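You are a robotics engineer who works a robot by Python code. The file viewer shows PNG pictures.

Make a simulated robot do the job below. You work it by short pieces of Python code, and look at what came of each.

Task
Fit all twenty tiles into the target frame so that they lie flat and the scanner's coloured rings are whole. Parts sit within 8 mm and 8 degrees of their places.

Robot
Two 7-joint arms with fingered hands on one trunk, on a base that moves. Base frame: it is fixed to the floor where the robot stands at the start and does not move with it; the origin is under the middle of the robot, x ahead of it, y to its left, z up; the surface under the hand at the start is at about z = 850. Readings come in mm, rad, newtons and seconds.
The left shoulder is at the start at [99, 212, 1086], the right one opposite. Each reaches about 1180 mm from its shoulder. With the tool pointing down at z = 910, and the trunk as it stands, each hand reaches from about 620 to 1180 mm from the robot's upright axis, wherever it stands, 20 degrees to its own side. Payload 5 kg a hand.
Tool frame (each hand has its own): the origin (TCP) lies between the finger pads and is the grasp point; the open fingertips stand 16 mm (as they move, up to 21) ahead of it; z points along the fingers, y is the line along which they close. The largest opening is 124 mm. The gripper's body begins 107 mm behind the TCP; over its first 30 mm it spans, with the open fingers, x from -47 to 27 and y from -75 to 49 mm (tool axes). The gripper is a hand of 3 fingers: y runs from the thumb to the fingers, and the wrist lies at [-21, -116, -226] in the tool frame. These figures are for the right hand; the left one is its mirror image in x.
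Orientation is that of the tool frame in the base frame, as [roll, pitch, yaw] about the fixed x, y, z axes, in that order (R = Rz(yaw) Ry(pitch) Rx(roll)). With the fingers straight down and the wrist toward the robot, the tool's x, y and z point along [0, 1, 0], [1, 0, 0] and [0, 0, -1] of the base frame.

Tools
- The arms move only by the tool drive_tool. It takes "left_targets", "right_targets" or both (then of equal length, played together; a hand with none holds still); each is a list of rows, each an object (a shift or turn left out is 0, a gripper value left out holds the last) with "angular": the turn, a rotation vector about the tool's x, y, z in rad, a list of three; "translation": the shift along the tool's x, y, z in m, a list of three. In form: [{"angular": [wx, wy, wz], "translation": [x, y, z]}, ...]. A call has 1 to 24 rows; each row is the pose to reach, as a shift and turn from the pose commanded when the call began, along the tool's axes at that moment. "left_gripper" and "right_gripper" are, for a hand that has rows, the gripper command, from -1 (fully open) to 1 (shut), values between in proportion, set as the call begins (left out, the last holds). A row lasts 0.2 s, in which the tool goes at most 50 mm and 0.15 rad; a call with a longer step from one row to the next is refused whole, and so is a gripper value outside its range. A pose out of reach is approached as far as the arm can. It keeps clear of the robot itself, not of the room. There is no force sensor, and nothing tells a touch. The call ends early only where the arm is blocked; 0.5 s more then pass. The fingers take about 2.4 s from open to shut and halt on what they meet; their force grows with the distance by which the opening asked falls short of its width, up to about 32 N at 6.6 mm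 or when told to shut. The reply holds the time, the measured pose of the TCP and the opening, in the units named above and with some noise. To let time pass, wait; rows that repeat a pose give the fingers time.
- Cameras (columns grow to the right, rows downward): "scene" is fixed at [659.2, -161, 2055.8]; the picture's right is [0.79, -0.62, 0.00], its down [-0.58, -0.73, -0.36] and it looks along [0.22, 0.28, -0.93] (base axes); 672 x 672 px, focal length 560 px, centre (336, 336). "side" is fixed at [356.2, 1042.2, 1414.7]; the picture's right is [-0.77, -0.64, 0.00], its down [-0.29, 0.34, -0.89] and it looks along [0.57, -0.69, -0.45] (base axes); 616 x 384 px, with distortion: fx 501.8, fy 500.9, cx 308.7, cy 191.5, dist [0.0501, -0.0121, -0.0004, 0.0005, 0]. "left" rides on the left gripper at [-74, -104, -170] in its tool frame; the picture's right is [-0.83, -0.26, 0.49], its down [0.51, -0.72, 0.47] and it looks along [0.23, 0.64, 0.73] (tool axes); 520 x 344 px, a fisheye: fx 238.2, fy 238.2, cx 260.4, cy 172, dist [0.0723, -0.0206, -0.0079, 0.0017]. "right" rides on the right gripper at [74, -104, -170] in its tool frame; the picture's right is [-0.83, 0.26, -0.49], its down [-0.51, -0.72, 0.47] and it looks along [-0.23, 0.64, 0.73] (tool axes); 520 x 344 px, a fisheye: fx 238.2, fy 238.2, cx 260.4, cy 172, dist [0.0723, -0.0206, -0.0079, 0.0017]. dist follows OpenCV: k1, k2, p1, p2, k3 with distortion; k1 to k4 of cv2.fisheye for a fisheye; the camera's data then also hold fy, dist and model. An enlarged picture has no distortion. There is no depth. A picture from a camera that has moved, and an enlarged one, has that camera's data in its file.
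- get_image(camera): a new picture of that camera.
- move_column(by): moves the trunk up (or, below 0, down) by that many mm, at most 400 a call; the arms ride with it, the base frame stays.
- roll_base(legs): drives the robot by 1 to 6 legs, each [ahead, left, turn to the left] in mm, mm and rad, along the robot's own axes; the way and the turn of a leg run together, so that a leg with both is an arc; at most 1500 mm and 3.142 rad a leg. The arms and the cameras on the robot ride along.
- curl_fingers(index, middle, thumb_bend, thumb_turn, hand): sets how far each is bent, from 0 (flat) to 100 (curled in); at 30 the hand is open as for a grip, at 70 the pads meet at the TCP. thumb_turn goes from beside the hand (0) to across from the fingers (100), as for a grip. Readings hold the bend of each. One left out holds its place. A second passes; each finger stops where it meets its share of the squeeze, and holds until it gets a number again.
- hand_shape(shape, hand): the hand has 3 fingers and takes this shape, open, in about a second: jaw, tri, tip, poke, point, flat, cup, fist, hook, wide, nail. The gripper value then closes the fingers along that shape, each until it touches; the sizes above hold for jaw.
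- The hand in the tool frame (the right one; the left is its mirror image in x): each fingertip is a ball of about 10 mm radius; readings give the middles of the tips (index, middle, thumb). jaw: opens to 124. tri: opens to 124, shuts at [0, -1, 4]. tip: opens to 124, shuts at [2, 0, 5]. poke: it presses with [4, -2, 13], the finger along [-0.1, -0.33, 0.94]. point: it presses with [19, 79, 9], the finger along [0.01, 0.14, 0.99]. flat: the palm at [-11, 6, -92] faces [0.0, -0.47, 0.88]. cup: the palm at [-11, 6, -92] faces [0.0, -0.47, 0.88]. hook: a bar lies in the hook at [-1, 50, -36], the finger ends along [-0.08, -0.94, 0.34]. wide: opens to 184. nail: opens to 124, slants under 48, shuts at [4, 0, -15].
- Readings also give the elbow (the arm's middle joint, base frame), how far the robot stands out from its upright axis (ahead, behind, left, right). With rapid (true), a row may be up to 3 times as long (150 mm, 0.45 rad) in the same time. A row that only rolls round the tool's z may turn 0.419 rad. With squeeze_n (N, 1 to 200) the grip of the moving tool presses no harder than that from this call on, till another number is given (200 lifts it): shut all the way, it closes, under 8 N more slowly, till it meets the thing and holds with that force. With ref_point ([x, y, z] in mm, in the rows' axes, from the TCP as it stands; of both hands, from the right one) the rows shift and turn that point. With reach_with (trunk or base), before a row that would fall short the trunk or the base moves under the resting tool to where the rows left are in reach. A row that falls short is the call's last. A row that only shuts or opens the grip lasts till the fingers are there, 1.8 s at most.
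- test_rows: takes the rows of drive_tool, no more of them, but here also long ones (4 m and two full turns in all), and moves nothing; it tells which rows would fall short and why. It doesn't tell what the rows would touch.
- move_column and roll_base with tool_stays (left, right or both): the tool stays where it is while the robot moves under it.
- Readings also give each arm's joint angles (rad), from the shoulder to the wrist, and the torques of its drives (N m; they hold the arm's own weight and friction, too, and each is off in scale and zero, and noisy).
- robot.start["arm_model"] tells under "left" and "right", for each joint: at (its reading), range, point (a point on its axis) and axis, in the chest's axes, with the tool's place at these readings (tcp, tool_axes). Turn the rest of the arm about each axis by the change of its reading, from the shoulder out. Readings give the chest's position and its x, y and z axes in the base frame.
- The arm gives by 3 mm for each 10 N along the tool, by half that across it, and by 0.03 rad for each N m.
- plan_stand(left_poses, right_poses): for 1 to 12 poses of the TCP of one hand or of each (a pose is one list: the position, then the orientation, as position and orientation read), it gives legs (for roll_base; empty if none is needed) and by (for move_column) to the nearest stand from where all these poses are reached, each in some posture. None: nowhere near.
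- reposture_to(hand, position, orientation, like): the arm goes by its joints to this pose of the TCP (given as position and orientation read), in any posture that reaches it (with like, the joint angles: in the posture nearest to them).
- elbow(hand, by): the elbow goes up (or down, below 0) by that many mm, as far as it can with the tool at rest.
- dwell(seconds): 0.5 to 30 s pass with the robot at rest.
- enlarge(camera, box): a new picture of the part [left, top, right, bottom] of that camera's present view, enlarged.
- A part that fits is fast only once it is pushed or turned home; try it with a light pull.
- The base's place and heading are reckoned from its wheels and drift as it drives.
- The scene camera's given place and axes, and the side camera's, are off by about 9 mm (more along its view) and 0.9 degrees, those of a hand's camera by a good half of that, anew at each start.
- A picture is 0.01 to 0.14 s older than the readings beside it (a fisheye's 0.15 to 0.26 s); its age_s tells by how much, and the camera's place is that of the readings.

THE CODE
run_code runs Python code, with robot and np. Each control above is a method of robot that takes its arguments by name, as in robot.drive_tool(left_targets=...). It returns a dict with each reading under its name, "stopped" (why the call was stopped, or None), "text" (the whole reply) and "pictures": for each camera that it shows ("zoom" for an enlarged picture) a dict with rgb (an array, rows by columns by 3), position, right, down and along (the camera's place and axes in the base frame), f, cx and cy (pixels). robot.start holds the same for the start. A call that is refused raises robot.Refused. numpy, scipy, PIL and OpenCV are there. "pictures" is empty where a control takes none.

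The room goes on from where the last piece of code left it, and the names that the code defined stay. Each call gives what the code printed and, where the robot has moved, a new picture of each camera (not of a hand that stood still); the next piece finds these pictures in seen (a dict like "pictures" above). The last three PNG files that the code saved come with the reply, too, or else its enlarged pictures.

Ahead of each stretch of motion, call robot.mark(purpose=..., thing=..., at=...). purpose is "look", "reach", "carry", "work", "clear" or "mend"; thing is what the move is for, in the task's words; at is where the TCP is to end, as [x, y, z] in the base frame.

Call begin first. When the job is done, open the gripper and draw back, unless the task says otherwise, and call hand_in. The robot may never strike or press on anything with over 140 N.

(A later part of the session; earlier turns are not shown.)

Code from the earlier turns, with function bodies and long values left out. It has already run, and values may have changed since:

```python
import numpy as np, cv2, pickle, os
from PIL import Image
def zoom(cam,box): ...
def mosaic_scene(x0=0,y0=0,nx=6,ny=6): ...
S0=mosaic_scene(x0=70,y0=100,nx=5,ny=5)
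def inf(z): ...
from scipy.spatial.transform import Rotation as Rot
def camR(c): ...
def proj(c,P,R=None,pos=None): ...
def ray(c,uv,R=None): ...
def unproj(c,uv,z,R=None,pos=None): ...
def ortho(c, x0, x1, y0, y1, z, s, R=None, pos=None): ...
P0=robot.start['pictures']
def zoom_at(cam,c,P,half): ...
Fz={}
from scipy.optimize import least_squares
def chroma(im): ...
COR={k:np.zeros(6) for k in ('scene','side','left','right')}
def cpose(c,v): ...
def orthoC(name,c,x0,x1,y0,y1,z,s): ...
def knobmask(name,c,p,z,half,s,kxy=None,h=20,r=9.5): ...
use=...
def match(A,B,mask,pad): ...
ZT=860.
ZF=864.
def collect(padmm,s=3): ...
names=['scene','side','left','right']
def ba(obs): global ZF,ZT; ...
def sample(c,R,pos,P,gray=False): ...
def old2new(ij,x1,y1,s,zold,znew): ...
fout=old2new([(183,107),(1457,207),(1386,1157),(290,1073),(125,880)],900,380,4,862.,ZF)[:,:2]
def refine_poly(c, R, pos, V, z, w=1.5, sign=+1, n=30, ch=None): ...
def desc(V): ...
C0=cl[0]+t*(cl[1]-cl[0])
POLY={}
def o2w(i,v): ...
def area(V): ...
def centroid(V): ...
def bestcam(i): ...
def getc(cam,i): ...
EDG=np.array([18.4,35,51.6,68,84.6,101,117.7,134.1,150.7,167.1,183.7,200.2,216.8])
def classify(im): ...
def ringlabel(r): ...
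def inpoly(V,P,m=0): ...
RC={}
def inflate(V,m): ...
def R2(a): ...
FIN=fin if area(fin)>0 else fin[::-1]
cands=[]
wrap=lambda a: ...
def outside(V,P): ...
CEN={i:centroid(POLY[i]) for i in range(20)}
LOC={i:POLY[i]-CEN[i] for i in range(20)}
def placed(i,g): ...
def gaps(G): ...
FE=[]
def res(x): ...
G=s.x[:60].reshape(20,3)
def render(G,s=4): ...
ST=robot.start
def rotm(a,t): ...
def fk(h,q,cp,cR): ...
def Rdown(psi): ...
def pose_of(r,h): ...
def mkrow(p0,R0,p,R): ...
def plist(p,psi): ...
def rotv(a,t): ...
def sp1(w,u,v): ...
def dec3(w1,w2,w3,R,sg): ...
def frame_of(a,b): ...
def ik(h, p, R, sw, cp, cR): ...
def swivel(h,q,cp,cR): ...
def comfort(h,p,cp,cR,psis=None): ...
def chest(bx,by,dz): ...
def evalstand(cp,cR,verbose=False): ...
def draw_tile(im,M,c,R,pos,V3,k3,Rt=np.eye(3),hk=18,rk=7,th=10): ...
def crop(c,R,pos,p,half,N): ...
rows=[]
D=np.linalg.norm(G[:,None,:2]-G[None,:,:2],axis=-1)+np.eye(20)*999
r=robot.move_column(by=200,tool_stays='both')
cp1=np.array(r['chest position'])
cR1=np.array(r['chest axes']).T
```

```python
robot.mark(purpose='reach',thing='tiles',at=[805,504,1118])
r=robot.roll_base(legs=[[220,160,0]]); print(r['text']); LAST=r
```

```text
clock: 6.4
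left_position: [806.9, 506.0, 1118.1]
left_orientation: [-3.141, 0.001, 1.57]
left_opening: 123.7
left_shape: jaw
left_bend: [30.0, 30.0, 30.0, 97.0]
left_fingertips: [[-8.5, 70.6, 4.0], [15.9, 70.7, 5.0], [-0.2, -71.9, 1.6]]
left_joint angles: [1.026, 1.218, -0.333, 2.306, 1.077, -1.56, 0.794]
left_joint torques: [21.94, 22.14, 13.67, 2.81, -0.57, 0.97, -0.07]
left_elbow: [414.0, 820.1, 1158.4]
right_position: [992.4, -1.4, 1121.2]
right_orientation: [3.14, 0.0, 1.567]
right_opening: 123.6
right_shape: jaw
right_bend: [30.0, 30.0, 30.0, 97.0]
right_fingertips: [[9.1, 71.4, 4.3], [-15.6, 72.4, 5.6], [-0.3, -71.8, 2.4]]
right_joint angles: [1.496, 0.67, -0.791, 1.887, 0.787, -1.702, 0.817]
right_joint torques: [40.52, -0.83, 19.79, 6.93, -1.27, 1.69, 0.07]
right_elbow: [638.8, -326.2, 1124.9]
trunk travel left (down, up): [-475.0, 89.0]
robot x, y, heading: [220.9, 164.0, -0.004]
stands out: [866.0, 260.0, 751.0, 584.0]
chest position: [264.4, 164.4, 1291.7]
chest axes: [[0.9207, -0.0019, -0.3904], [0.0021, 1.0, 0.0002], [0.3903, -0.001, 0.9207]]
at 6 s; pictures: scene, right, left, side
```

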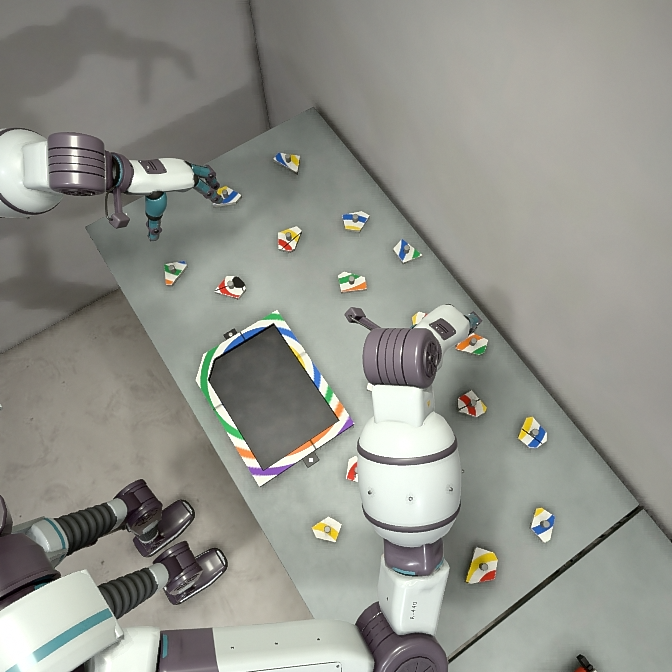

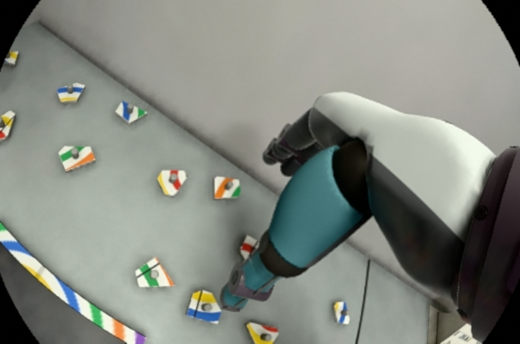

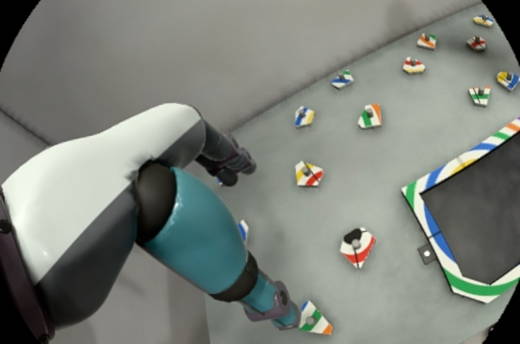

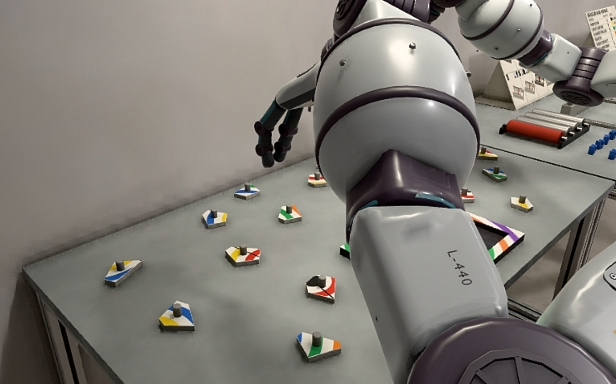

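```python
lib=r'''
REFC={2:(215,45,35),3:(235,200,35),4:(35,95,195),5:(40,165,80),6:(245,125,45),7:(140,75,190)}
def cdir(c):
    c=np.asarray(c,float); c=c/(c.sum(-1,keepdims=True)+30)*3; return c-c.mean(-1,keepdims=True)
REFD={k:cdir(v) for k,v in REFC.items()}
LW=1.25  # half width of cross line
def pattern_label(P,rc,ca):
    d=P-rc; L=ringlabel(np.linalg.norm(d,axis=-1)); q=d@R2(ca)
    return np.where(abs(q).min(-1)<LW,1,L)
def pat_clear(P,rc,ca):
    d=P-rc; r=np.linalg.norm(d,axis=-1); q=d@R2(ca)
    return abs(r[...,None]-EDG).min(-1), abs(q).min(-1)-LW
def edge_model(inside,rc,ca,outlines,step=1.0,rim=0.6):
    # rows: x,y,nx,ny,type(label; 0 white outline; 8 line centre), edge id
    out=[]
    for k,r in enumerate(EDG):
        a=np.arange(0,2*np.pi,step/r); n=np.c_[np.cos(a),np.sin(a)]; P=rc+r*n
        m=inside(P,1.8)&(pat_clear(P,rc,ca)[1]>1.5); lab=(k+1)//2+1; sg=1 if k%2==0 else -1
        out.append(np.c_[P[m],sg*n[m],np.full(m.sum(),lab),np.full(m.sum(),-1)])
    for k in range(4):
        t=R2(ca+k*np.pi/2)[:,0]; P=rc+np.arange(21,230,step)[:,None]*t; m=inside(P,2.8)&(pat_clear(P,rc,ca)[0]>1)
        out.append(np.c_[P[m],np.tile([-t[1],t[0]],(m.sum(),1)),np.full(m.sum(),8),np.full(m.sum(),-2)])
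    for V,sg,rim_ in outlines:
        for k in range(len(V)):
            a,b=V[k],V[(k+1)%len(V)]; ln=np.linalg.norm(b-a); t=(b-a)/ln; n=np.array([t[1],-t[0]])*sg
            P=a+np.arange(1.5,ln-1.5,step)[:,None]*t
            if not len(P): continue
            Q=P-n*1.2; L=pattern_label(Q,rc,ca); c1,c2=pat_clear(Q,rc,ca); m=(c1>1.3)&(c2>1.3)&(L!=1)
            PP=P-n*np.where(L>0,rim_,0)[:,None]
            out.append(np.c_[PP[m],np.tile(n,(m.sum(),1)),np.where(L[m]>0,L[m]+10,0),np.full(m.sum(),k)])
    return np.vstack(out)
def measure(c,R,pos,E,Ro,to,w=2.0,knobs=(),sc=1.0):
    # object pose Ro,to; returns index, plane normals (camera axes), offsets
    o=np.arange(-w-1.6,w+1.601,0.1)
    X=np.c_[E[:,:2]*sc,np.zeros(len(E))]@Ro.T+to; N=np.c_[E[:,2:4],np.zeros(len(E))]@Ro.T
    ok=((X-pos)@R[2])>20
    for kb,ka in knobs:
        for hh in (0,5,10,15,19):
            d=X-pos; d/=np.linalg.norm(d,axis=1)[:,None]; v=kb+ka*hh-pos
            ok&=np.linalg.norm(np.cross(d,v),axis=1)>8.8
    uv=proj(c,X,R,pos); H,W=c['rgb'].shape[:2]
    ok&=(uv[:,0]>3)&(uv[:,0]<W-3)&(uv[:,1]>3)&(uv[:,1]<H-3)
    idx=np.nonzero(ok)[0]
    if len(idx)<3: return idx[:0],np.zeros((0,3)),np.zeros(0)
    X=X[idx];N=N[idx];ty=E[idx,4].astype(int); T=np.cross(Ro[:,2],N)
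    Q=X[:,None,:]+o[None,:,None]*N[:,None,:]
    Is=[sample(c,R,pos,Q+T[:,None,:]*d) for d in (-.35,0,.35)]; I=np.mean(Is,0); good=np.min(Is,axis=(0,2,3))>=0
    I=np.maximum(I,0); Y=I.mean(-1); Cd=cdir(I)
    wl=np.percentile(I.min(-1),88)+1
    F=np.zeros(Y.shape); lab=ty%10
    for k in range(2,8):
        m=lab==k
        if m.any(): F[m]=Cd[m]@REFD[k]/(REFD[k]@REFD[k])
    m=lab==1; F[m]=1-Y[m]/wl
    m=lab==0; F[m]=Y[m]/wl
    m=lab==8; F[m]=1-Y[m]/wl
    from scipy.ndimage import gaussian_filter1d as gf, uniform_filter1d as uf
    g=-gf(F,2.5,axis=1,order=1)
    g8=np.minimum(np.roll(g,-12,1),-np.roll(g,12,1))*.5+(np.roll(g,-12,1)-np.roll(g,12,1))*.25
    g[lab==8]=g8[lab==8]
    gs=g*(1-0.35*(o/w)**2); gs[:,:16]=-1; gs[:,-16:]=-1
    j=gs.argmax(1); ar=np.arange(len(j))
    a,b,cc=g[ar,j-1],g[ar,j],g[ar,j+1]; den=a-2*b+cc
    off=o[j]+0.1*np.clip(np.where(den<-1e-9,0.5*(a-cc)/np.minimum(den,-1e-9),0),-1,1)
    good&=(j>16)&(j<len(o)-17)
    Fi,Fo=F[ar,j-8],F[ar,j+8]; Yi,Yo=Y[ar,j-8]/wl,Y[ar,j+8]/wl; Ci,Co=Cd[ar,j-8],Cd[ar,j+8]; si,so=np.linalg.norm(Ci,axis=1),np.linalg.norm(Co,axis=1)
    v=np.zeros(len(j),bool)
    for k in range(2,8):
        cs=Ci@REFD[k]/np.linalg.norm(REFD[k])/np.maximum(si,1e-6)
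        v|=(ty==k)&(Fi>.5)&(Fi-Fo>.4)&(cs>.9)&(Yo>.55)
        v|=(ty==k+10)&(Fi>.5)&(Fi-Fo>.4)&(cs>.9)&((Y[ar,j+3]/wl>.5)|(E[idx,5]>=100))
    v|=(ty==1)&(Yi<.35)&(Yo>.55)&(so<.25)
    v|=(ty==0)&(Yi>.68)&(si<.2)&(Yi-Yo>.1)
    jj=np.clip(j+20,0,len(o)-1); jm=np.clip(j-20,0,len(o)-1)
    v|=(ty==8)&(Y[ar,j]/wl<.45)&(I[ar,jj].max(-1)/wl>.5)&(I[ar,jm].max(-1)/wl>.5)
    v&=good
    Xm=X+off[:,None]*N; n=np.cross(Xm-pos,T); n/=np.linalg.norm(n,axis=1)[:,None]
    return idx[v],(n@R.T)[v],off[v]
def Rz(a): return np.array([[np.cos(a),-np.sin(a),0],[np.sin(a),np.cos(a),0],[0,0,1]])
'''
exec(lib)
FA=np.radians(-4.52)
RCL={i:(C0-G[i,:2])@R2(G[i,2]) for i in range(20)}; CAL={i:FA-G[i,2] for i in range(20)}
for i in range(20): RCL[i]=RC[i]-CEN[i]
def tile_model(i): return edge_model(lambda P,m:inpoly(LOC[i],P,m),RCL[i],CAL[i],[(LOC[i],1,0.6)])
UP=np.array([0,0,1.])
use2={'scene':[i for i in range(20) if i!=16],'side':use['side']+[16,18],'right':use['right']+[15,16],'left':use['left']+[15,16]}
def tile_obs(i,E,w):
    out=[]
    for cam in use2:
        if i not in use2[cam]: continue
        c=getc(cam,i); R,pos=cpose(c,COR[cam]); k3=np.r_[CEN[i],ZT]
        idx,n,off=measure(c,R,pos,E,np.eye(3),k3,w,[(k3,UP)]); out.append((cam,idx,n@R,off,pos))
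    return out
for i in (3,12,16,18):
    E=tile_model(i)
    for cam,idx,n,off,pos in tile_obs(i,E,1.5):
        ty=E[idx,4]; f=lambda m:'%d %.2f %.2f'%(m.sum(),np.median(off[m]),off[m].std()) if m.any() else '-'
        print(i,cam,len(E),'ring',f((ty>0)&(ty<8)),'| line',f(ty==8),'| white',f(ty==0),'| col',f(ty>10))
r1=robot.get_image(camera='left'); r2=robot.get_image(camera='left'); print(r1['text'],r1['pictures']['left']['position'],r2['pictures']['left']['position'],seen['left']['position'])
```

```text
3 scene 311 ring 98 -0.48 0.25 | line 38 -1.10 0.13 | white 75 0.19 0.49 | col 68 0.21 0.68
3 side 311 ring 96 -0.36 0.21 | line 28 -0.94 0.13 | white 56 0.02 0.58 | col 51 0.51 0.76
3 right 311 ring - | line 31 -1.00 0.19 | white 70 0.67 0.48 | col 23 0.59 0.59
12 scene 292 ring 89 -0.14 0.34 | line 18 1.38 0.06 | white 49 -0.02 0.05 | col 87 0.02 0.17
12 side 292 ring 71 -0.12 0.40 | line 27 1.30 0.11 | white 34 0.44 0.64 | col 71 -0.12 0.19
12 right 292 ring 83 -0.29 0.34 | line 16 1.47 0.04 | white 49 -0.10 0.16 | col 92 -0.03 0.27
12 left 292 ring 49 -0.53 0.29 | line 38 1.40 0.09 | white 45 -0.01 0.41 | col 66 -0.42 0.20
16 side 235 ring 41 -0.40 0.18 | line - | white 106 -0.17 0.66 | col 21 0.07 0.06
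16 right 235 ring 74 -0.28 0.29 | line - | white 111 -0.11 0.10 | col 36 0.02 0.06
16 left 235 ring 47 -0.26 0.31 | line - | white 110 -0.25 0.40 | col 21 -0.25 0.08
18 scene 241 ring 64 -0.32 0.44 | line - | white 39 0.21 0.27 | col 51 -0.07 0.20
18 side 241 ring 63 -0.62 0.43 | line - | white 57 0.22 0.55 | col 54 -0.50 0.42
taken [ 703.8  432.8 1287.3] [ 703.8  432.8 1287.3] [ 703.8  432.8 1287.3]
at 6 s; pictures: none, as the robot has not moved
```

```python
WC={'scene':1,'right':.7,'left':.3,'side':.3}
def refine_tile(i,w):
    E=tile_model(i); ob=tile_obs(i,E,w)
    idx=np.concatenate([o[1] for o in ob]); off=np.concatenate([o[3] for o in ob]); wt=np.concatenate([np.full(len(o[1]),WC[o[0]]) for o in ob])
    P=E[idx,:2]+off[:,None]*E[idx,2:4]; ty=E[idx,4].astype(int); eid=E[idx,5].astype(int)
    m=(ty>0)&(ty<8); kk=abs(np.linalg.norm(E[idx[m],:2]-RCL[i],axis=1)[:,None]-EDG).argmin(1); ml=ty==8
    rcn=(C0-G[i,:2])@R2(G[i,2]); can=FA-G[i,2]
    def res(x):
        r1=(np.linalg.norm(P[m]-x[:2],axis=1)-EDG[kk])*wt[m]
        q=(P[ml]-x[:2])@R2(x[2]); r2=np.where(abs(q[:,0])<abs(q[:,1]),q[:,0],q[:,1])*wt[ml]
        return np.r_[r1,r2,(x[:2]-rcn)*.03,(x[2]-can)*3]
    s=least_squares(res,np.r_[RCL[i],CAL[i]],loss='soft_l1',f_scale=.15)
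    RCL[i]=s.x[:2]; CAL[i]=s.x[2]
    dr=(np.linalg.norm(P[m]-s.x[:2],axis=1)-EDG[kk])
    V=LOC[i]; L=[]; chg=[]
    for k in range(len(V)):
        a,b=V[k],V[(k+1)%len(V)]; ln=np.linalg.norm(b-a); t=(b-a)/ln; n=np.array([t[1],-t[0]]); mm=eid==k
        u=(E[idx[mm],:2]-a)@t/ln
        p=least_squares(lambda p:np.r_[(p[0]*(1-u)+p[1]*u-off[mm])*wt[mm],p*.3],[0,0],loss='cauchy',f_scale=.15).x
        L.append((a+n*p[0],b+n*p[1])); chg+=list(p)
    out=[]
    for k in range(len(V)):
        (a,b),(c2,d)=L[k-1],L[k]; t=np.linalg.solve(np.c_[b-a,c2-d],c2-a)[0]; out.append(a+t*(b-a))
    LOC[i]=np.array(out)
    return kk[wt[m]>.6],dr[wt[m]>.6],np.abs(chg).max()
# frame model
FOUT=fout if area(fout)>0 else fout[::-1]
FL=FIN-C0; FOL=FOUT-C0
def frame_model():
    E=edge_model(lambda P,m:inpoly(FOL,P,m)&~inpoly(FL,P,-m),np.zeros(2),FA,[(FL,-1,0.0)],step=1.5)
    E[E[:,5]>=0,5]+=100; return E
def refine_frame():
    global C0,FA,FL,FOL
    E=frame_model(); Rs,ps=cpose(S0,COR['scene'])
    idx,n,off=measure(S0,Rs,ps,E,np.eye(3),np.r_[C0,ZF],1.5)
    P=E[idx,:2]+off[:,None]*E[idx,2:4]; ty=E[idx,4].astype(int)
    m=(ty>0)&(ty<8); kk=abs(np.linalg.norm(E[idx[m],:2],axis=1)[:,None]-EDG).argmin(1); ml=ty==8
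    def res(x):
        q=(P[ml]-x[:2])@R2(x[2]); return np.r_[np.linalg.norm(P[m]-x[:2],axis=1)-EDG[kk],np.where(abs(q[:,0])<abs(q[:,1]),q[:,0],q[:,1])]
    s=least_squares(res,[0,0,FA],loss='soft_l1',f_scale=.15); C0=C0+s.x[:2]; FL=FL-s.x[:2]; FOL=FOL-s.x[:2]; FA=s.x[2]
    print('frame',s.x[:2].round(2),np.degrees(FA).round(2),[(np.median(off[(E[idx,5]==100+k)&(ty==0)]).round(2),np.median(off[(E[idx,5]==100+k)&(ty>0)]).round(2)) for k in (0,2,3,4)])
    return kk,s.fun[:m.sum()]
import warnings; warnings.filterwarnings('ignore')
for it in range(4):
    K=[];Dr=[];ch=[]
    for i in range(20):
        a,b,c=refine_tile(i,2.0 if it<2 else 1.0); K.append(a);Dr.append(b);ch.append(c)
    a,b=refine_frame(); K=np.concatenate(K+[a]); Dr=np.concatenate(Dr+[b])
    d=np.array([np.median(Dr[K==k]) if (K==k).any() else 0 for k in range(len(EDG))]); EDG=EDG+d
    print(it,np.round(ch,2),d.round(2),Dr.std().round(3))
print(EDG.round(2))
for i in range(20): print(i,(centroid(LOC[i])).round(2),(RCL[i]-(C0-G[i,:2])@R2(G[i,2])).round(1),np.degrees(CAL[i]-FA+G[i,2]).round(1),end=' | ')
```

```text
frame [-0.33  0.16] -4.52 [(np.float64(0.02), np.float64(nan)), (np.float64(-0.01), np.float64(0.64)), (np.float64(0.01), np.float64(0.48)), (np.float64(0.03), np.float64(0.43))]
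0 [0.98 0.58 1.21 1.46 1.13 0.73 0.8  0.89 0.86 0.61 0.56 1.2  0.54 1.07
 0.68 0.4  0.36 1.05 0.99 0.75] [-0.14  0.14 -0.33  0.2  -0.11  0.28 -0.3   0.4  -0.52  0.23 -0.37  0.51
 -0.35] 0.525
frame [-0.04  0.02] -4.52 [(np.float64(0.02), np.float64(nan)), (np.float64(-0.01), np.float64(0.64)), (np.float64(0.01), np.float64(0.48)), (np.float64(0.03), np.float64(0.43))]
1 [0.12 0.06 0.18 0.71 0.08 0.03 0.06 0.03 0.09 0.06 0.04 0.06 0.07 0.18
 0.01 0.29 0.03 0.07 0.16 0.05] [-0.06  0.14 -0.16  0.16 -0.18  0.19 -0.13  0.08 -0.1   0.15 -0.14  0.
 -0.02] 0.277
frame [ 0.   -0.01] -4.52 [(np.float64(0.02), np.float64(nan)), (np.float64(-0.02), np.float64(0.64)), (np.float64(0.01), np.float64(0.48)), (np.float64(0.03), np.float64(0.43))]
2 [0.04 0.05 0.04 0.06 0.06 0.02 0.04 0.04 0.03 0.04 0.01 0.02 0.08 0.18
 0.13 0.63 0.03 0.01 0.08 0.09] [-0.07  0.09 -0.1   0.09 -0.08  0.05 -0.09  0.04  0.04  0.04 -0.03 -0.01
 -0.01] 0.17
frame [ 0.01 -0.01] -4.52 [(np.float64(0.02), np.float64(nan)), (np.float64(-0.02), np.float64(0.64)), (np.float64(0.01), np.float64(0.49)), (np.float64(0.03), np.float64(0.42))]
3 [0.01 0.   0.02 0.03 0.02 0.02 0.03 0.   0.01 0.   0.   0.03 0.04 0.07
 0.03 0.18 0.   0.   0.01 0.  ] [-0.02  0.02 -0.05  0.03 -0.02  0.02 -0.04  0.02  0.02  0.03 -0.01 -0.01
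 -0.  ] 0.151
[ 18.11  35.4   50.96  68.47  84.21 101.54 117.14 134.63 150.14 167.55
 183.15 200.7  216.42]
0 [0.32 0.45] [ 1.  -0.3] 0.0 | 1 [0.03 0.03] [-0.1  0.2] 0.0 | 2 [-0.04  0.21] [-0.6  1.3] 0.0 | 3 [-0.25  0.44] [-0.1  1.2] -0.5 | 4 [-0.01  0.7 ] [1.5 2.1] 0.0 | 5 [-0.21  0.47] [-0.2  1.3] 0.0 | 6 [-0.12  0.43] [0.  0.7] -0.7 | 7 [0.07 0.2 ] [0.8 0.1] 0.0 | 8 [ 0.02 -0.03] [0.8 0.5] 0.0 | 9 [0.18 0.27] [ 1.2 -0.1] 0.0 | 10 [0.23 0.23] [0.3 0.8] -0.0 | 11 [-0.35  0.43] [ 0.1 -0.1] 0.7 | 12 [0.09 0.06] [-0.1  1.7] 0.7 | 13 [-0.34 -0.03] [0.2 0.2] -0.2 | 14 [-0.16  0.1 ] [ 0.5 -0.1] 0.3 | 15 [-0.06 -0.29] [0.6 0.1] 0.0 | 16 [0.02 0.06] [ 0.2 -1.5] 0.0 | 17 [ 0.02 -0.39] [-0.1  0.1] 0.0 | 18 [-0.01 -0.14] [ 1.7 -0.2] 0.0 | 19 [-0.31 -0.06] [-0.9  0.1] 0.0 |
at 6 s; pictures: none, as the robot has not moved
```

```python
FIN=FL+C0
def solve_layout(G0,equal=False,verbose=True):
    def res(x):
        G_=x[:60].reshape(20,3); r=[]
        for key,g,ln in gaps(G_): r+=list((g-(x[61] if isinstance(key[1],str) else x[60]))*min(1,ln/30))
        r+=list(((G_-G0)*[.02,.02,1]).ravel())
        return np.array(r)
    s=least_squares(res,np.r_[G0.ravel(),2,2]); print('gap',s.x[60:], 'rms',np.sqrt((s.fun**2).mean())); return s.x[:60].reshape(20,3)
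G2=solve_layout(G)
for i in range(20): print(i,(RCL[i]-(C0-G2[i,:2])@R2(G2[i,2])).round(1),np.degrees(CAL[i]-FA+G2[i,2]).round(1),end=' | ')
ims=[]
for i in (0,2,3,4,5,6,11,13,17):
    s_=7; p=CEN[i]; im=orthoC('scene',S0,p[0]-45,p[0]+45,p[1]-45,p[1]+45,ZT,s_).copy()
    for V,col in ((LOC[i],(255,0,255)),(POLY[i]-p,(0,255,255))):
        cv2.polylines(im,[np.round((np.c_[45-V[:,1],45-V[:,0]]*s_-.5)*8).astype(np.int32)],True,col,1,cv2.LINE_AA,3)
    ims.append(im)
Image.fromarray(np.vstack([np.hstack(ims[k*3:k*3+3]) for k in range(3)])).save('o.png')
```

```text
gap [1.20525972 2.23232875] rms 0.2323184555297396
0 [0.3 1.4] 1.2 | 1 [-0.8 -0.1] 0.4 | 2 [ 0.7 -0.5] 1.3 | 3 [ 0.4 -0.7] 0.6 | 4 [1.5 1. ] 0.1 | 5 [-0.6  0.9] 0.0 | 6 [-0.1  0.4] 0.5 | 7 [-0.4  0.1] 0.4 | 8 [0.8 0.9] 0.8 | 9 [ 1.  -0.2] -0.1 | 10 [0.1 0.1] -0.0 | 11 [0.3 0.1] -0.0 | 12 [-0.2  0.9] 0.5 | 13 [-1.5 -0.4] 1.1 | 14 [0.7 0.1] 0.8 | 15 [0.3 0.7] 0.6 | 16 [-0.3  0.3] -1.2 | 17 [-1.3  0.1] 0.7 | 18 [-1.1 -0.4] -1.3 | 19 [-0.2  0.1] 0.2 |
at 6 s; pictures: o.png
```

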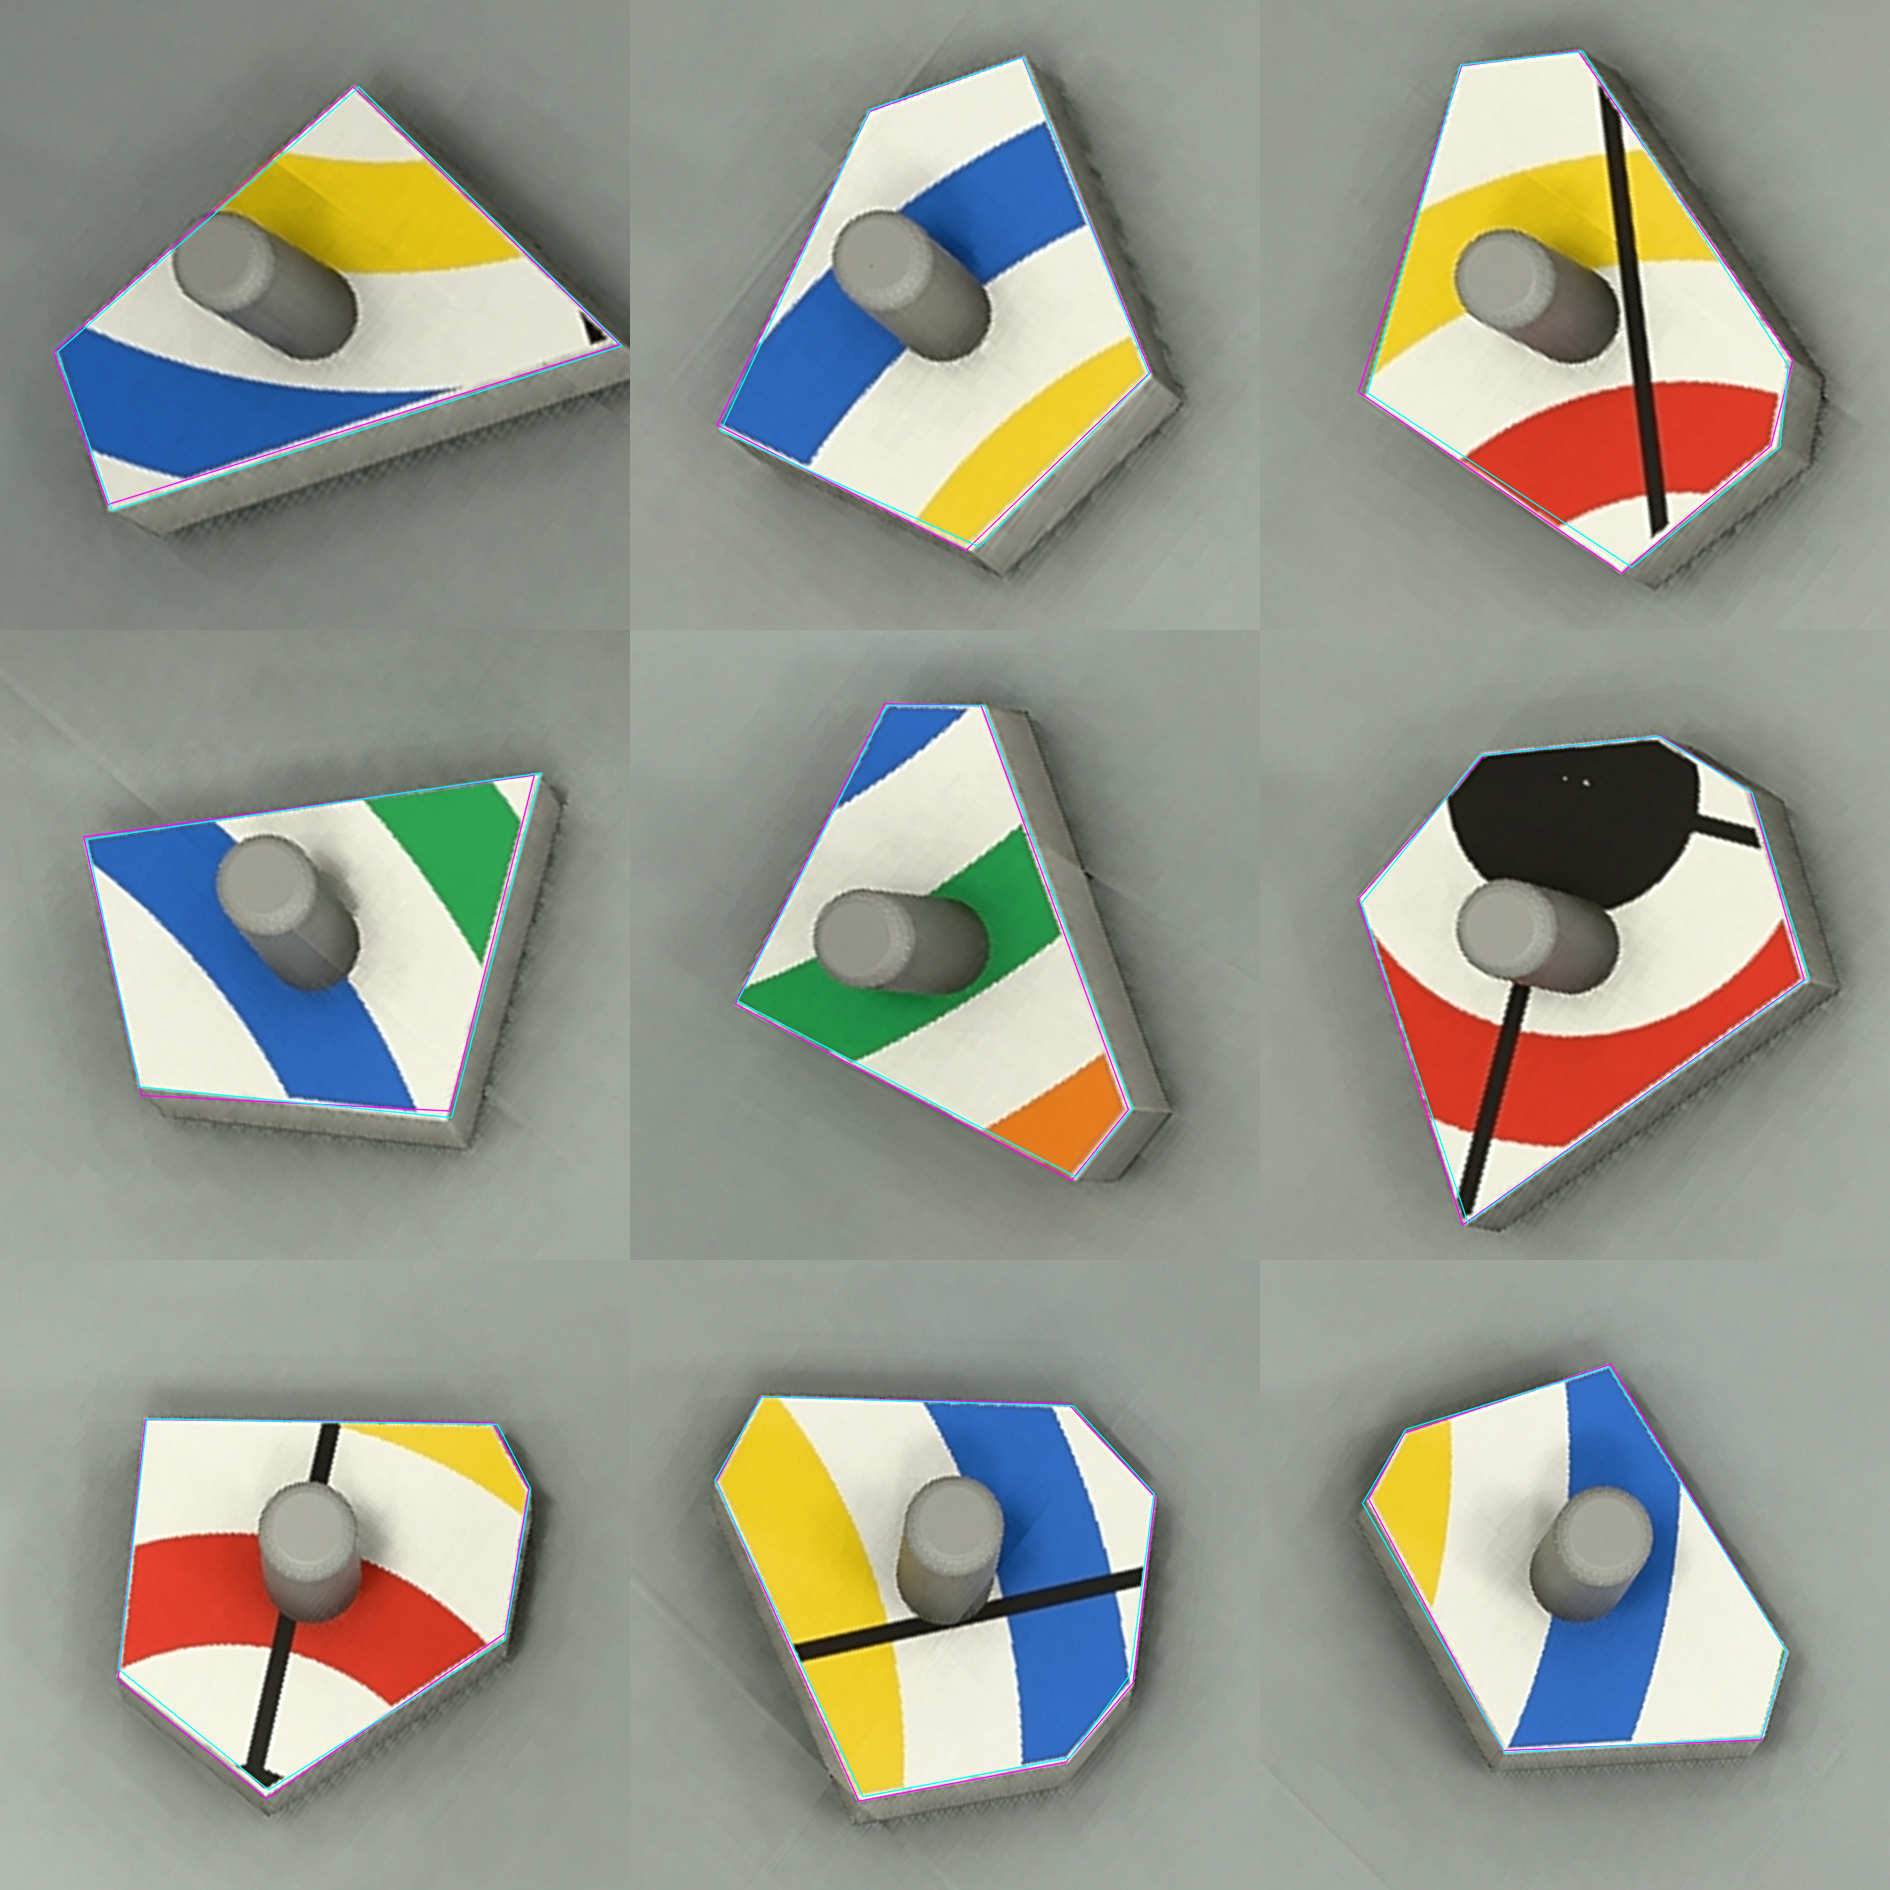

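```python
CH=0.7
lib2=lib.replace("X=np.c_[E[:,:2]*sc,np.zeros(len(E))]@Ro.T+to; N=np.c_[E[:,2:4],np.zeros(len(E))]@Ro.T","XL=model_pts(E,Ro,to,pos); X=(XL*sc)@Ro.T+to; N=np.c_[E[:,2:4],np.zeros(len(E))]@Ro.T")
lib2=lib2.replace("((Y[ar,j+3]/wl>.5)|(E[idx,5]>=100))","((Y[ar,j+3]/wl>.3)|(E[idx,5]>=100))")
lib2=lib2.replace("return idx[:0],np.zeros((0,3)),np.zeros(0)","return idx[:0],np.zeros((0,3)),np.zeros(0),np.zeros((0,3))").replace("return idx[v],(n@R.T)[v],off[v]","return idx[v],(n@R.T)[v],off[v],XL[idx[v]]")
lib2+=r'''
def model_pts(E,Ro,to,pos):
    XL=np.c_[E[:,:2],np.zeros(len(E))]; v=(pos-to)@Ro-XL; v/=np.linalg.norm(v,axis=1)[:,None]
    wh=(E[:,4]==0)&(E[:,5]<100); vis=(v[:,:2]*E[:,2:4]).sum(1)+v[:,2]>0
    XL[wh&vis,2]=-CH; XL[wh&~vis,:2]-=CH*E[wh&~vis,2:4]
    return XL
'''
exec(lib2)
# work in the assembled (nominal) frame: origin at ring centre, axes of the frame
def to_asm(i,V): return (V@R2(G2[i,2]).T+G2[i,:2]-C0)@R2(FA)
LINES=[];EM={}
def line_of(p,q):
    t=(q-p)/np.linalg.norm(q-p); n=np.array([t[1],-t[0]]); return np.arctan2(n[1],n[0]),(p+q)/2
for e,i,a,j,b,th,ln in cands:
    A_=to_asm(i,LOC[i]);B_=to_asm(j,LOC[j]); p=(A_[a]+B_[(b+1)%len(B_)])/2; q=(A_[(a+1)%len(A_)]+B_[b])/2
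    EM[i,a]=(len(LINES),1);EM[j,b]=(len(LINES),-1); LINES.append(line_of(p,q))
nI=len(LINES); FLa=FL@R2(FA); FOa=FOL@R2(FA)
for k in range(5):
    an,m=line_of(FLa[k],FLa[(k+1)%5]); LINES.append((an,m-1.6*np.array([np.cos(an),np.sin(an)])))
for i,a,k in FE: EM[i,a]=(nI+k,1)
print([ (i,a) for i in range(20) for a in range(len(LOC[i])) if (i,a) not in EM])
LA=np.array([l[0] for l in LINES]); LM=np.array([l[1] for l in LINES]); LD=np.zeros(len(LINES)); GAP=1.2
# pose of the assembly frame for each tile as it lies on the table: knob position K (asm), yaw
KA={i:(G2[i,:2]-C0)@R2(FA) for i in range(20)}
TP={i:np.r_[CEN[i],FA-G2[i,2]] for i in range(20)}
def cell(i):
    n=[];b=[]
    for a in range(len(LOC[i])):
        l,sg=EM[i,a]; nn=np.array([np.cos(LA[l]),np.sin(LA[l])]); n.append(sg*nn); b.append(sg*(nn@LM[l]+LD[l])-GAP/2)
    return np.array([np.linalg.solve(np.array([n[k-1],n[k]]),[b[k-1],b[k]]) for k in range(len(n))])-KA[i]
def tile_model(i):
    V=cell(i); return edge_model(lambda P,m:inpoly(V,P,m),-KA[i],0.,[(V,1,CH)])
def joint_fit(w):
    global LA,LD,GAP,CH,EDG
    rows=[]
    for i in range(20):
        E=tile_model(i)
        for cam in use2:
            if i not in use2[cam]: continue
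            c=getc(cam,i); R,pos=cpose(c,COR[cam]); k3=np.r_[TP[i][:2],ZT]; Ro=Rz(TP[i][2])
            idx,n,off,XL=measure(c,R,pos,E,Ro,k3,w,[(k3,UP)]); nl=n@R@Ro; s=(nl[:,:2]*E[idx,2:4]).sum(1); nl=nl/s[:,None]
            for q in range(len(idx)): rows.append((i,E[idx[q]],off[q],XL[q],nl[q],WC[cam]*min(1,abs(s[q])*1.2)))
    nL=len(LA); J=np.zeros((len(rows),60+2*nL+2+len(EDG))); y=np.zeros(len(rows)); wt=np.zeros(len(rows)); kind=np.zeros(len(rows))
    for q,(i,e,off,XL,nl,ww) in enumerate(rows):
        n=e[2:4]; J[q,3*i:3*i+3]=[n[0],n[1],e[0]*n[1]-e[1]*n[0]]; y[q]=off; wt[q]=ww; kind[q]=0 if e[4]==0 else 1 if e[4]<8 else 2 if e[4]==8 else 3
        if e[5]>=0:
            l,sg=EM[i,int(e[5])]; nn=np.array([np.cos(LA[l]),np.sin(LA[l])]); t=np.array([-nn[1],nn[0]])
            J[q,60+l]=sg; J[q,60+nL+l]=-sg*t@(e[:2]+KA[i]-LM[l]); J[q,60+2*nL]=-.5
            J[q,60+2*nL+1]=-nl[2] if XL[2]<0 else -1
            if e[4]==0: wt[q]*=.7
        elif e[5]==-1:
            d=e[:2]+KA[i]; k=abs(np.linalg.norm(d)-EDG).argmin(); J[q,62+2*nL+k]=np.sign(d@n)
    x=np.zeros(J.shape[1]); pr=np.r_[np.tile([.01,.01,.1],20),np.full(nL,.05),np.full(nL,3),.05,.05,np.full(len(EDG),3)]
    for it in range(8):
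        r=y-J@x; W=wt**2/(1+(r/(.5 if it<2 else .2))**2); x=np.linalg.solve(J.T@(J*W[:,None])+np.diag(pr**2),J.T@(W*y))
    r=y-J@x
    for i in range(20): TP[i]=TP[i]+np.r_[R2(TP[i][2])@x[3*i:3*i+2],x[3*i+2]]
    LD=LD+x[60:60+nL]; LA=LA+x[60+nL:60+2*nL]; GAP+=x[60+2*nL]; CH+=x[61+2*nL]; EDG=EDG+x[62+2*nL:]
    print('gap %.2f ch %.2f'%(GAP,CH),[(int((kind==k).sum()),round(1.48*np.median(abs(r[(kind==k)&(wt>.45)])),3)) for k in range(4)],abs(x[:60]).max().round(2))
for w in (2,1.5,1,1): joint_fit(w)
for i in range(20):
    c_=centroid(cell(i)); KA[i]=KA[i]+c_; TP[i][:2]+=R2(TP[i][2])@c_
print(EDG.round(2)); print(np.degrees(LA[nI:]).round(2), [round(-outside(FLa,LM[nI+k]+(LD[nI+k]-GAP/2)*np.array([np.cos(LA[nI+k]),np.sin(LA[nI+k])]))[k],2) for k in range(5)])
print([ (TP[i][:2]-CEN[i]).round(1).tolist() for i in range(20)])
```

```text
[(0, 1)]
Traceback (most recent call last):
  File "code24", line 65, in <module>
    for w in (2,1.5,1,1): joint_fit(w)
                          ~~~~~~~~~^^^
  File "code24", line 42, in joint_fit
    E=tile_model(i)
  File "code24", line 37, in tile_model
    V=cell(i); return edge_model(lambda P,m:inpoly(V,P,m),-KA[i],0.,[(V,1,CH)])
  File "code24", line 34, in cell
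    l,sg=EM[i,a]; nn=np.array([np.cos(LA[l]),np.sin(LA[l])]); n.append(sg*nn); b.append(sg*(nn@LM[l]+LD[l])-GAP/2)
         ~~^^^^^
KeyError: (0, 1)
at 6 s; pictures: none, as the robot has not moved
```

```python
A_=placed(0,G2[0]); o=outside(FIN,A_); k=int((o[1]+o[2]).argmax()); print(o[1:3,k]); FE.append((0,1,k)); EM[0,1]=(nI+k,1)
for w in (2,2,1.5,1,1): joint_fit(w)
for i in range(20):
    c_=centroid(cell(i)); KA[i]=KA[i]+c_; TP[i][:2]+=R2(TP[i][2])@c_
print(EDG.round(2)); print(np.degrees(LA[nI:]).round(2), [round(-outside(FLa,LM[nI+k]+(LD[nI+k]-GAP/2)*np.array([np.cos(LA[nI+k]),np.sin(LA[nI+k])]))[k],2) for k in range(5)])
print([ (TP[i][:2]-CEN[i]).round(1).tolist() for i in range(20)])
desc(FLa)
```

```text
[-2.75513007 -2.24775052]
gap 1.01 ch 0.69 [(4481, np.float64(0.088)), (4825, np.float64(0.093)), (600, np.float64(0.05)), (3542, np.float64(0.08))] 0.45
gap 0.99 ch 0.69 [(4511, np.float64(0.089)), (4871, np.float64(0.093)), (610, np.float64(0.042)), (3559, np.float64(0.08))] 0.04
gap 0.98 ch 0.69 [(4516, np.float64(0.089)), (4875, np.float64(0.093)), (609, np.float64(0.04)), (3564, np.float64(0.08))] 0.03
gap 0.98 ch 0.69 [(4513, np.float64(0.09)), (4861, np.float64(0.093)), (607, np.float64(0.041)), (3553, np.float64(0.079))] 0.05
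gap 0.97 ch 0.69 [(4513, np.float64(0.091)), (4860, np.float64(0.092)), (607, np.float64(0.041)), (3558, np.float64(0.078))] 0.02
[ 18.07  35.38  50.97  68.38  84.09 101.41 116.93 134.56 150.05 167.42
 182.92 200.52 216.42]
[ 1.3508e+02  1.7992e+02 -9.0070e+01 -4.0000e-02  8.9990e+01] [np.float64(2.33), np.float64(2.21), np.float64(2.22), np.float64(2.42), np.float64(2.4)]
[[0.4, 0.9], [-0.0, 0.2], [0.2, 0.3], [-0.1, 0.4], [0.3, 0.6], [-0.2, 0.6], [-0.1, 0.6], [0.2, 0.2], [0.1, 0.1], [0.3, 0.3], [0.4, 0.3], [-0.0, 0.4], [0.2, 0.1], [-0.2, -0.0], [-0.0, 0.1], [0.2, -0.2], [0.0, 0.0], [0.1, -0.5], [0.0, -0.3], [-0.3, -0.1]]
[[-80.8, 101.9], [-116.7, 65.9], [-116.7, -171.7], [76.8, -171.9], [76.8, 102.0]]
 len [ 50.9 237.6 193.6 273.8 157.6] ang [-1.3497e+02 -9.0010e+01 -4.0000e-02  9.0000e+01 -1.7998e+02]
at 6 s; pictures: none, as the robot has not moved
```

```python
lib3=r'''
CELLS={i:cell(i) for i in range(20)}; EMOD={i:tile_model(i) for i in range(20)}
def frame_model():
    E=edge_model(lambda P,m:inpoly(FOa,P,m)&~inpoly(FLa,P,-m),np.zeros(2),0.,[(FLa,-1,0.0)],step=1.5)
    E=E[~((E[:,5]>=0)&(E[:,4]>0))]; E[E[:,5]>=0,5]+=100; return E
EMOD['F']=frame_model()
'''
exec(lib3)
# state: OBJ[key]=(x,y,yaw); key=(tile,version) or 'F'; ZS heights by level
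OBJ={(i,0):TP[i].copy() for i in range(20)}; OBJ['F']=np.r_[C0,FA]
LEV={k:'T' for k in OBJ}; LEV['F']='F'; ZS={'T':ZT,'F':ZF,'P':ZF}; SC=[1.0]
CUR={i:(i,0) for i in range(20)}; ST0=np.zeros(3); VIEWS=[]
def okey(k): return 'F' if k=='F' else k[0]
def opose(k): return Rz(OBJ[k][2]),np.r_[OBJ[k][:2],ZS[LEV[k]]]
def rv(v): return Rot.from_rotvec(v).as_matrix()
def new_view(cam,c,stand=1,tcp=None):
    return dict(cam=cam,R0=camR(c),p0=np.array(c['position'],float),stand=stand,tcp=tcp,nz=np.zeros(6),obs={},extra=[])
def vpose(v,cor=None,nz=None,st0=None):
    cor=COR[v['cam']] if cor is None else cor; nz=v['nz'] if nz is None else nz; st0=ST0 if st0 is None else st0
    R=rv(cor[:3]).T@v['R0']; pos=v['p0']+v['R0'].T@cor[3:]
    if v['cam'] in('left','right'):
        Q=rv(nz[:3]); pos=Q@(pos-v['tcp'])+v['tcp']+nz[3:]; R=R@Q.T
        if v['stand']==0: Q=Rz(st0[2]); pos=Q@pos+np.r_[st0[:2],0]; R=R@Q.T
    return R,pos
def knobs_near(p,d=110):
    return [(opose(k)[1],UP) for k in CUR.values() if k is not None and np.linalg.norm(OBJ[k][:2]-p[:2])<d]
def fit2d(X,n,Ro,to,R,pos,x0=None,prior=(1e-3,1e-3,1e-2)):
    nw=n@R; x=np.zeros(3)
    for it in range(8):
        Y=(X*SC[0])@(Rz(x[2])@Ro).T; r=((Y+to+np.r_[x[:2],0]-pos)*nw).sum(1)
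        J=np.c_[nw[:,0],nw[:,1],-Y[:,1]*nw[:,0]+Y[:,0]*nw[:,1]]; W=1/(1+(r/(1.0 if it<3 else .25))**2)
        H=J.T@(J*W[:,None])+np.diag(np.array(prior)**2); x-=np.linalg.solve(H,J.T@(W*r))
    return x,r,H
def observe(v,pics,k,ws=(4,2,1),R=None,pos=None,pose=None,sel=None):
    if R is None: R,pos=vpose(v)
    Ro,to=opose(k) if pose is None else pose; Ro0,to0=Ro,to; E=EMOD[okey(k)]
    if sel is not None: E=E[sel]
    for w in ws:
        X=[];N=[]; kn=knobs_near(to,300 if k=='F' else 110)
        if k!='F': kn=[q for q in kn if np.linalg.norm(q[0]-to0)>15]+[(to,UP)]
        for c in pics:
            idx,n,off,XL=measure(c,R,pos,E,Ro,to,w,kn,SC[0]); X.append(XL);N.append(n)
        X=np.vstack(X);N=np.vstack(N)
        if len(X)<20: return None
        x,r,H=fit2d(X,N,Ro,to,R,pos); Ro=Rz(x[2])@Ro; to=to+np.r_[x[:2],0]
    g=abs(r)<.45
    if g.sum()<20: return None
    sd=np.sqrt(np.diag(np.linalg.inv(H)))*[1,1,30]
    return dict(X=X[g],n=N[g],N=int(g.sum()),frac=g.mean(),rms=float(np.sqrt((r[g]**2).mean())),sd=sd.max(),pose=np.r_[to[:2],np.arctan2(Ro[1,0],Ro[0,0])],d=np.r_[(to-to0)[:2],np.degrees(wrap(np.arctan2(Ro[1,0],Ro[0,0])-np.arctan2(Ro0[1,0],Ro0[0,0])))])
def add_obs(v,k,o,verbose=True):
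    if o is None or o['frac']<.75 or o['sd']>1.0 or o['N']<45:
        if verbose: print(' x',k,None if o is None else (o['N'],round(o['frac'],2),round(o['sd'],2)),end=';')
        return False
    st=max(1,o['N']//(60 if k!='F' else 150)); v['obs'][k]=(o['X'][::st],o['n'][::st],o['N'])
    if verbose: print(' ',k,o['N'],'%.2f'%o['rms'],o['d'].round(1),end=';')
    return True
# views of the start
for cam in names:
    v=new_view(cam,P0[cam],0,np.array(ST[cam+'_position']) if cam in('left','right') else None); print('\n',cam)
    for i in use2[cam]: add_obs(v,(i,0),observe(v,[getc(cam,i)],(i,0),(1.5,1)),False)
    add_obs(v,'F',observe(v,[S0] if cam=='scene' else [Fz[cam,j] for j in range(10) if Fz[cam,j] is not None],'F',(1.5,1)))
    VIEWS.append(v); print(len(v['obs']))
def zoom_pt(cam,c,R,pos,P,half_mm):
    uv=proj(c,P,R,pos); H,W=c['rgb'].shape[:2]
    if not(4<uv[0]<W-4 and 4<uv[1]<H-4) or np.dot(P-pos,R[2])<30: return None
    a=np.linspace(0,2*np.pi,12,endpoint=False); q=proj(c,P+half_mm*np.c_[np.cos(a),np.sin(a),0*a],R,pos)
    lo=q.min(0);hi=q.max(0); cen=(lo+hi)/2; mn={'scene':56,'side':52}.get(cam,40)
    hx=max((hi-lo).max()/2,mn); hy=hx if cam!='side' else hx*384/616
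    hy=min(hy,H/2-1); x0=int(np.clip(cen[0]-hx,0,W-2*hx-1)); y0=int(np.clip(cen[1]-hy,0,H-2*hy-1))
    return zoom(cam,[x0,y0,x0+int(2*hx),y0+int(2*hy)])
def hand_view(h,r,tiles,fpts=(),ws=(6,3,1),verbose=True):
    c=robot.get_image(camera=h)['pictures'][h]; v=new_view(h,c,1,np.array(r[h+'_position'],float)); R,pos=vpose(v); v['pics']={}; v['full']=c; v['read']={k:x for k,x in r.items() if k not in('pictures','text')}
    for i in tiles:
        k=CUR[i]; z=zoom_pt(h,c,R,pos,opose(k)[1],52)
        if z is not None: v['pics'][k]=[z]; add_obs(v,k,observe(v,[z],k,ws),verbose)
    zs=[zoom_pt(h,c,R,pos,np.r_[R2(OBJ['F'][2])@np.array(p)+OBJ['F'][:2],ZS['F']],70) for p in fpts]; zs=[z for z in zs if z is not None]
    if zs: v['pics']['F']=zs; add_obs(v,'F',observe(v,zs,'F',ws),verbose)
    print(); return v
vl=hand_view('left',LAST,[2,3,4,5,6,7,8,9,10,11,12],[(70,90),(-60,100),(85,-30),(-120,30)])
vr=hand_view('right',LAST,[2,4,7,8,9,10,12,15,17],[(88,0),(88,-140)])
```

```text
scene
  F 933 0.14 [-0.  -0.1 -0. ];20

 side
  F 2775 0.17 [ 0.  -0.1 -0. ];19

 left
  F 2073 0.19 [-0.  -0.1 -0. ];15

 right
  F 1119 0.18 [ 0.1 -0.1 -0. ];14
  (2, 0) 244 0.12 [ 1.1 -0.9 -0.3];  (3, 0) 273 0.13 [ 1.4 -0.5 -0.2];  (4, 0) 231 0.18 [ 0.5 -0.9  0.1];  (5, 0) 237 0.06 [ 1.4  0.2 -0.1];  (6, 0) 248 0.06 [ 1.1 -0.2 -0.1];  (7, 0) 274 0.09 [ 0.6 -0.7 -0.2];  (8, 0) 174 0.19 [-0.2 -0.4 -0.3];  (9, 0) 235 0.21 [-0.5 -0.3 -0.1];  (10, 0) 111 0.15 [-0.2  0.1  0. ];  (11, 0) 134 0.22 [-0.6  0.5  0.1]; x (12, 0) (126, np.float64(0.71), np.float64(0.3));  F 954 0.22 [ 0.7  0.  -0.2];
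  (2, 0) 231 0.24 [ 4.   2.8 -0.2];  (4, 0) 232 0.15 [3.8 1.6 0. ];  (7, 0) 273 0.15 [ 2.9  1.9 -0. ];  (8, 0) 225 0.14 [ 2.8  0.9 -0.3];  (9, 0) 274 0.12 [ 2.7  0.4 -0.2];  (10, 0) 261 0.05 [ 1.9  1.1 -0.1];  (12, 0) 277 0.08 [ 1.6  0.9 -0.1];  (15, 0) 185 0.04 [ 1.4  1.1 -0.2];  (17, 0) 196 0.15 [ 1.1  0.8 -0.1];  F 458 0.17 [ 1.9  1.3 -0.1];
at 6 s; pictures: 154_zoom.png, 155_zoom.png, 156_zoom.png
```

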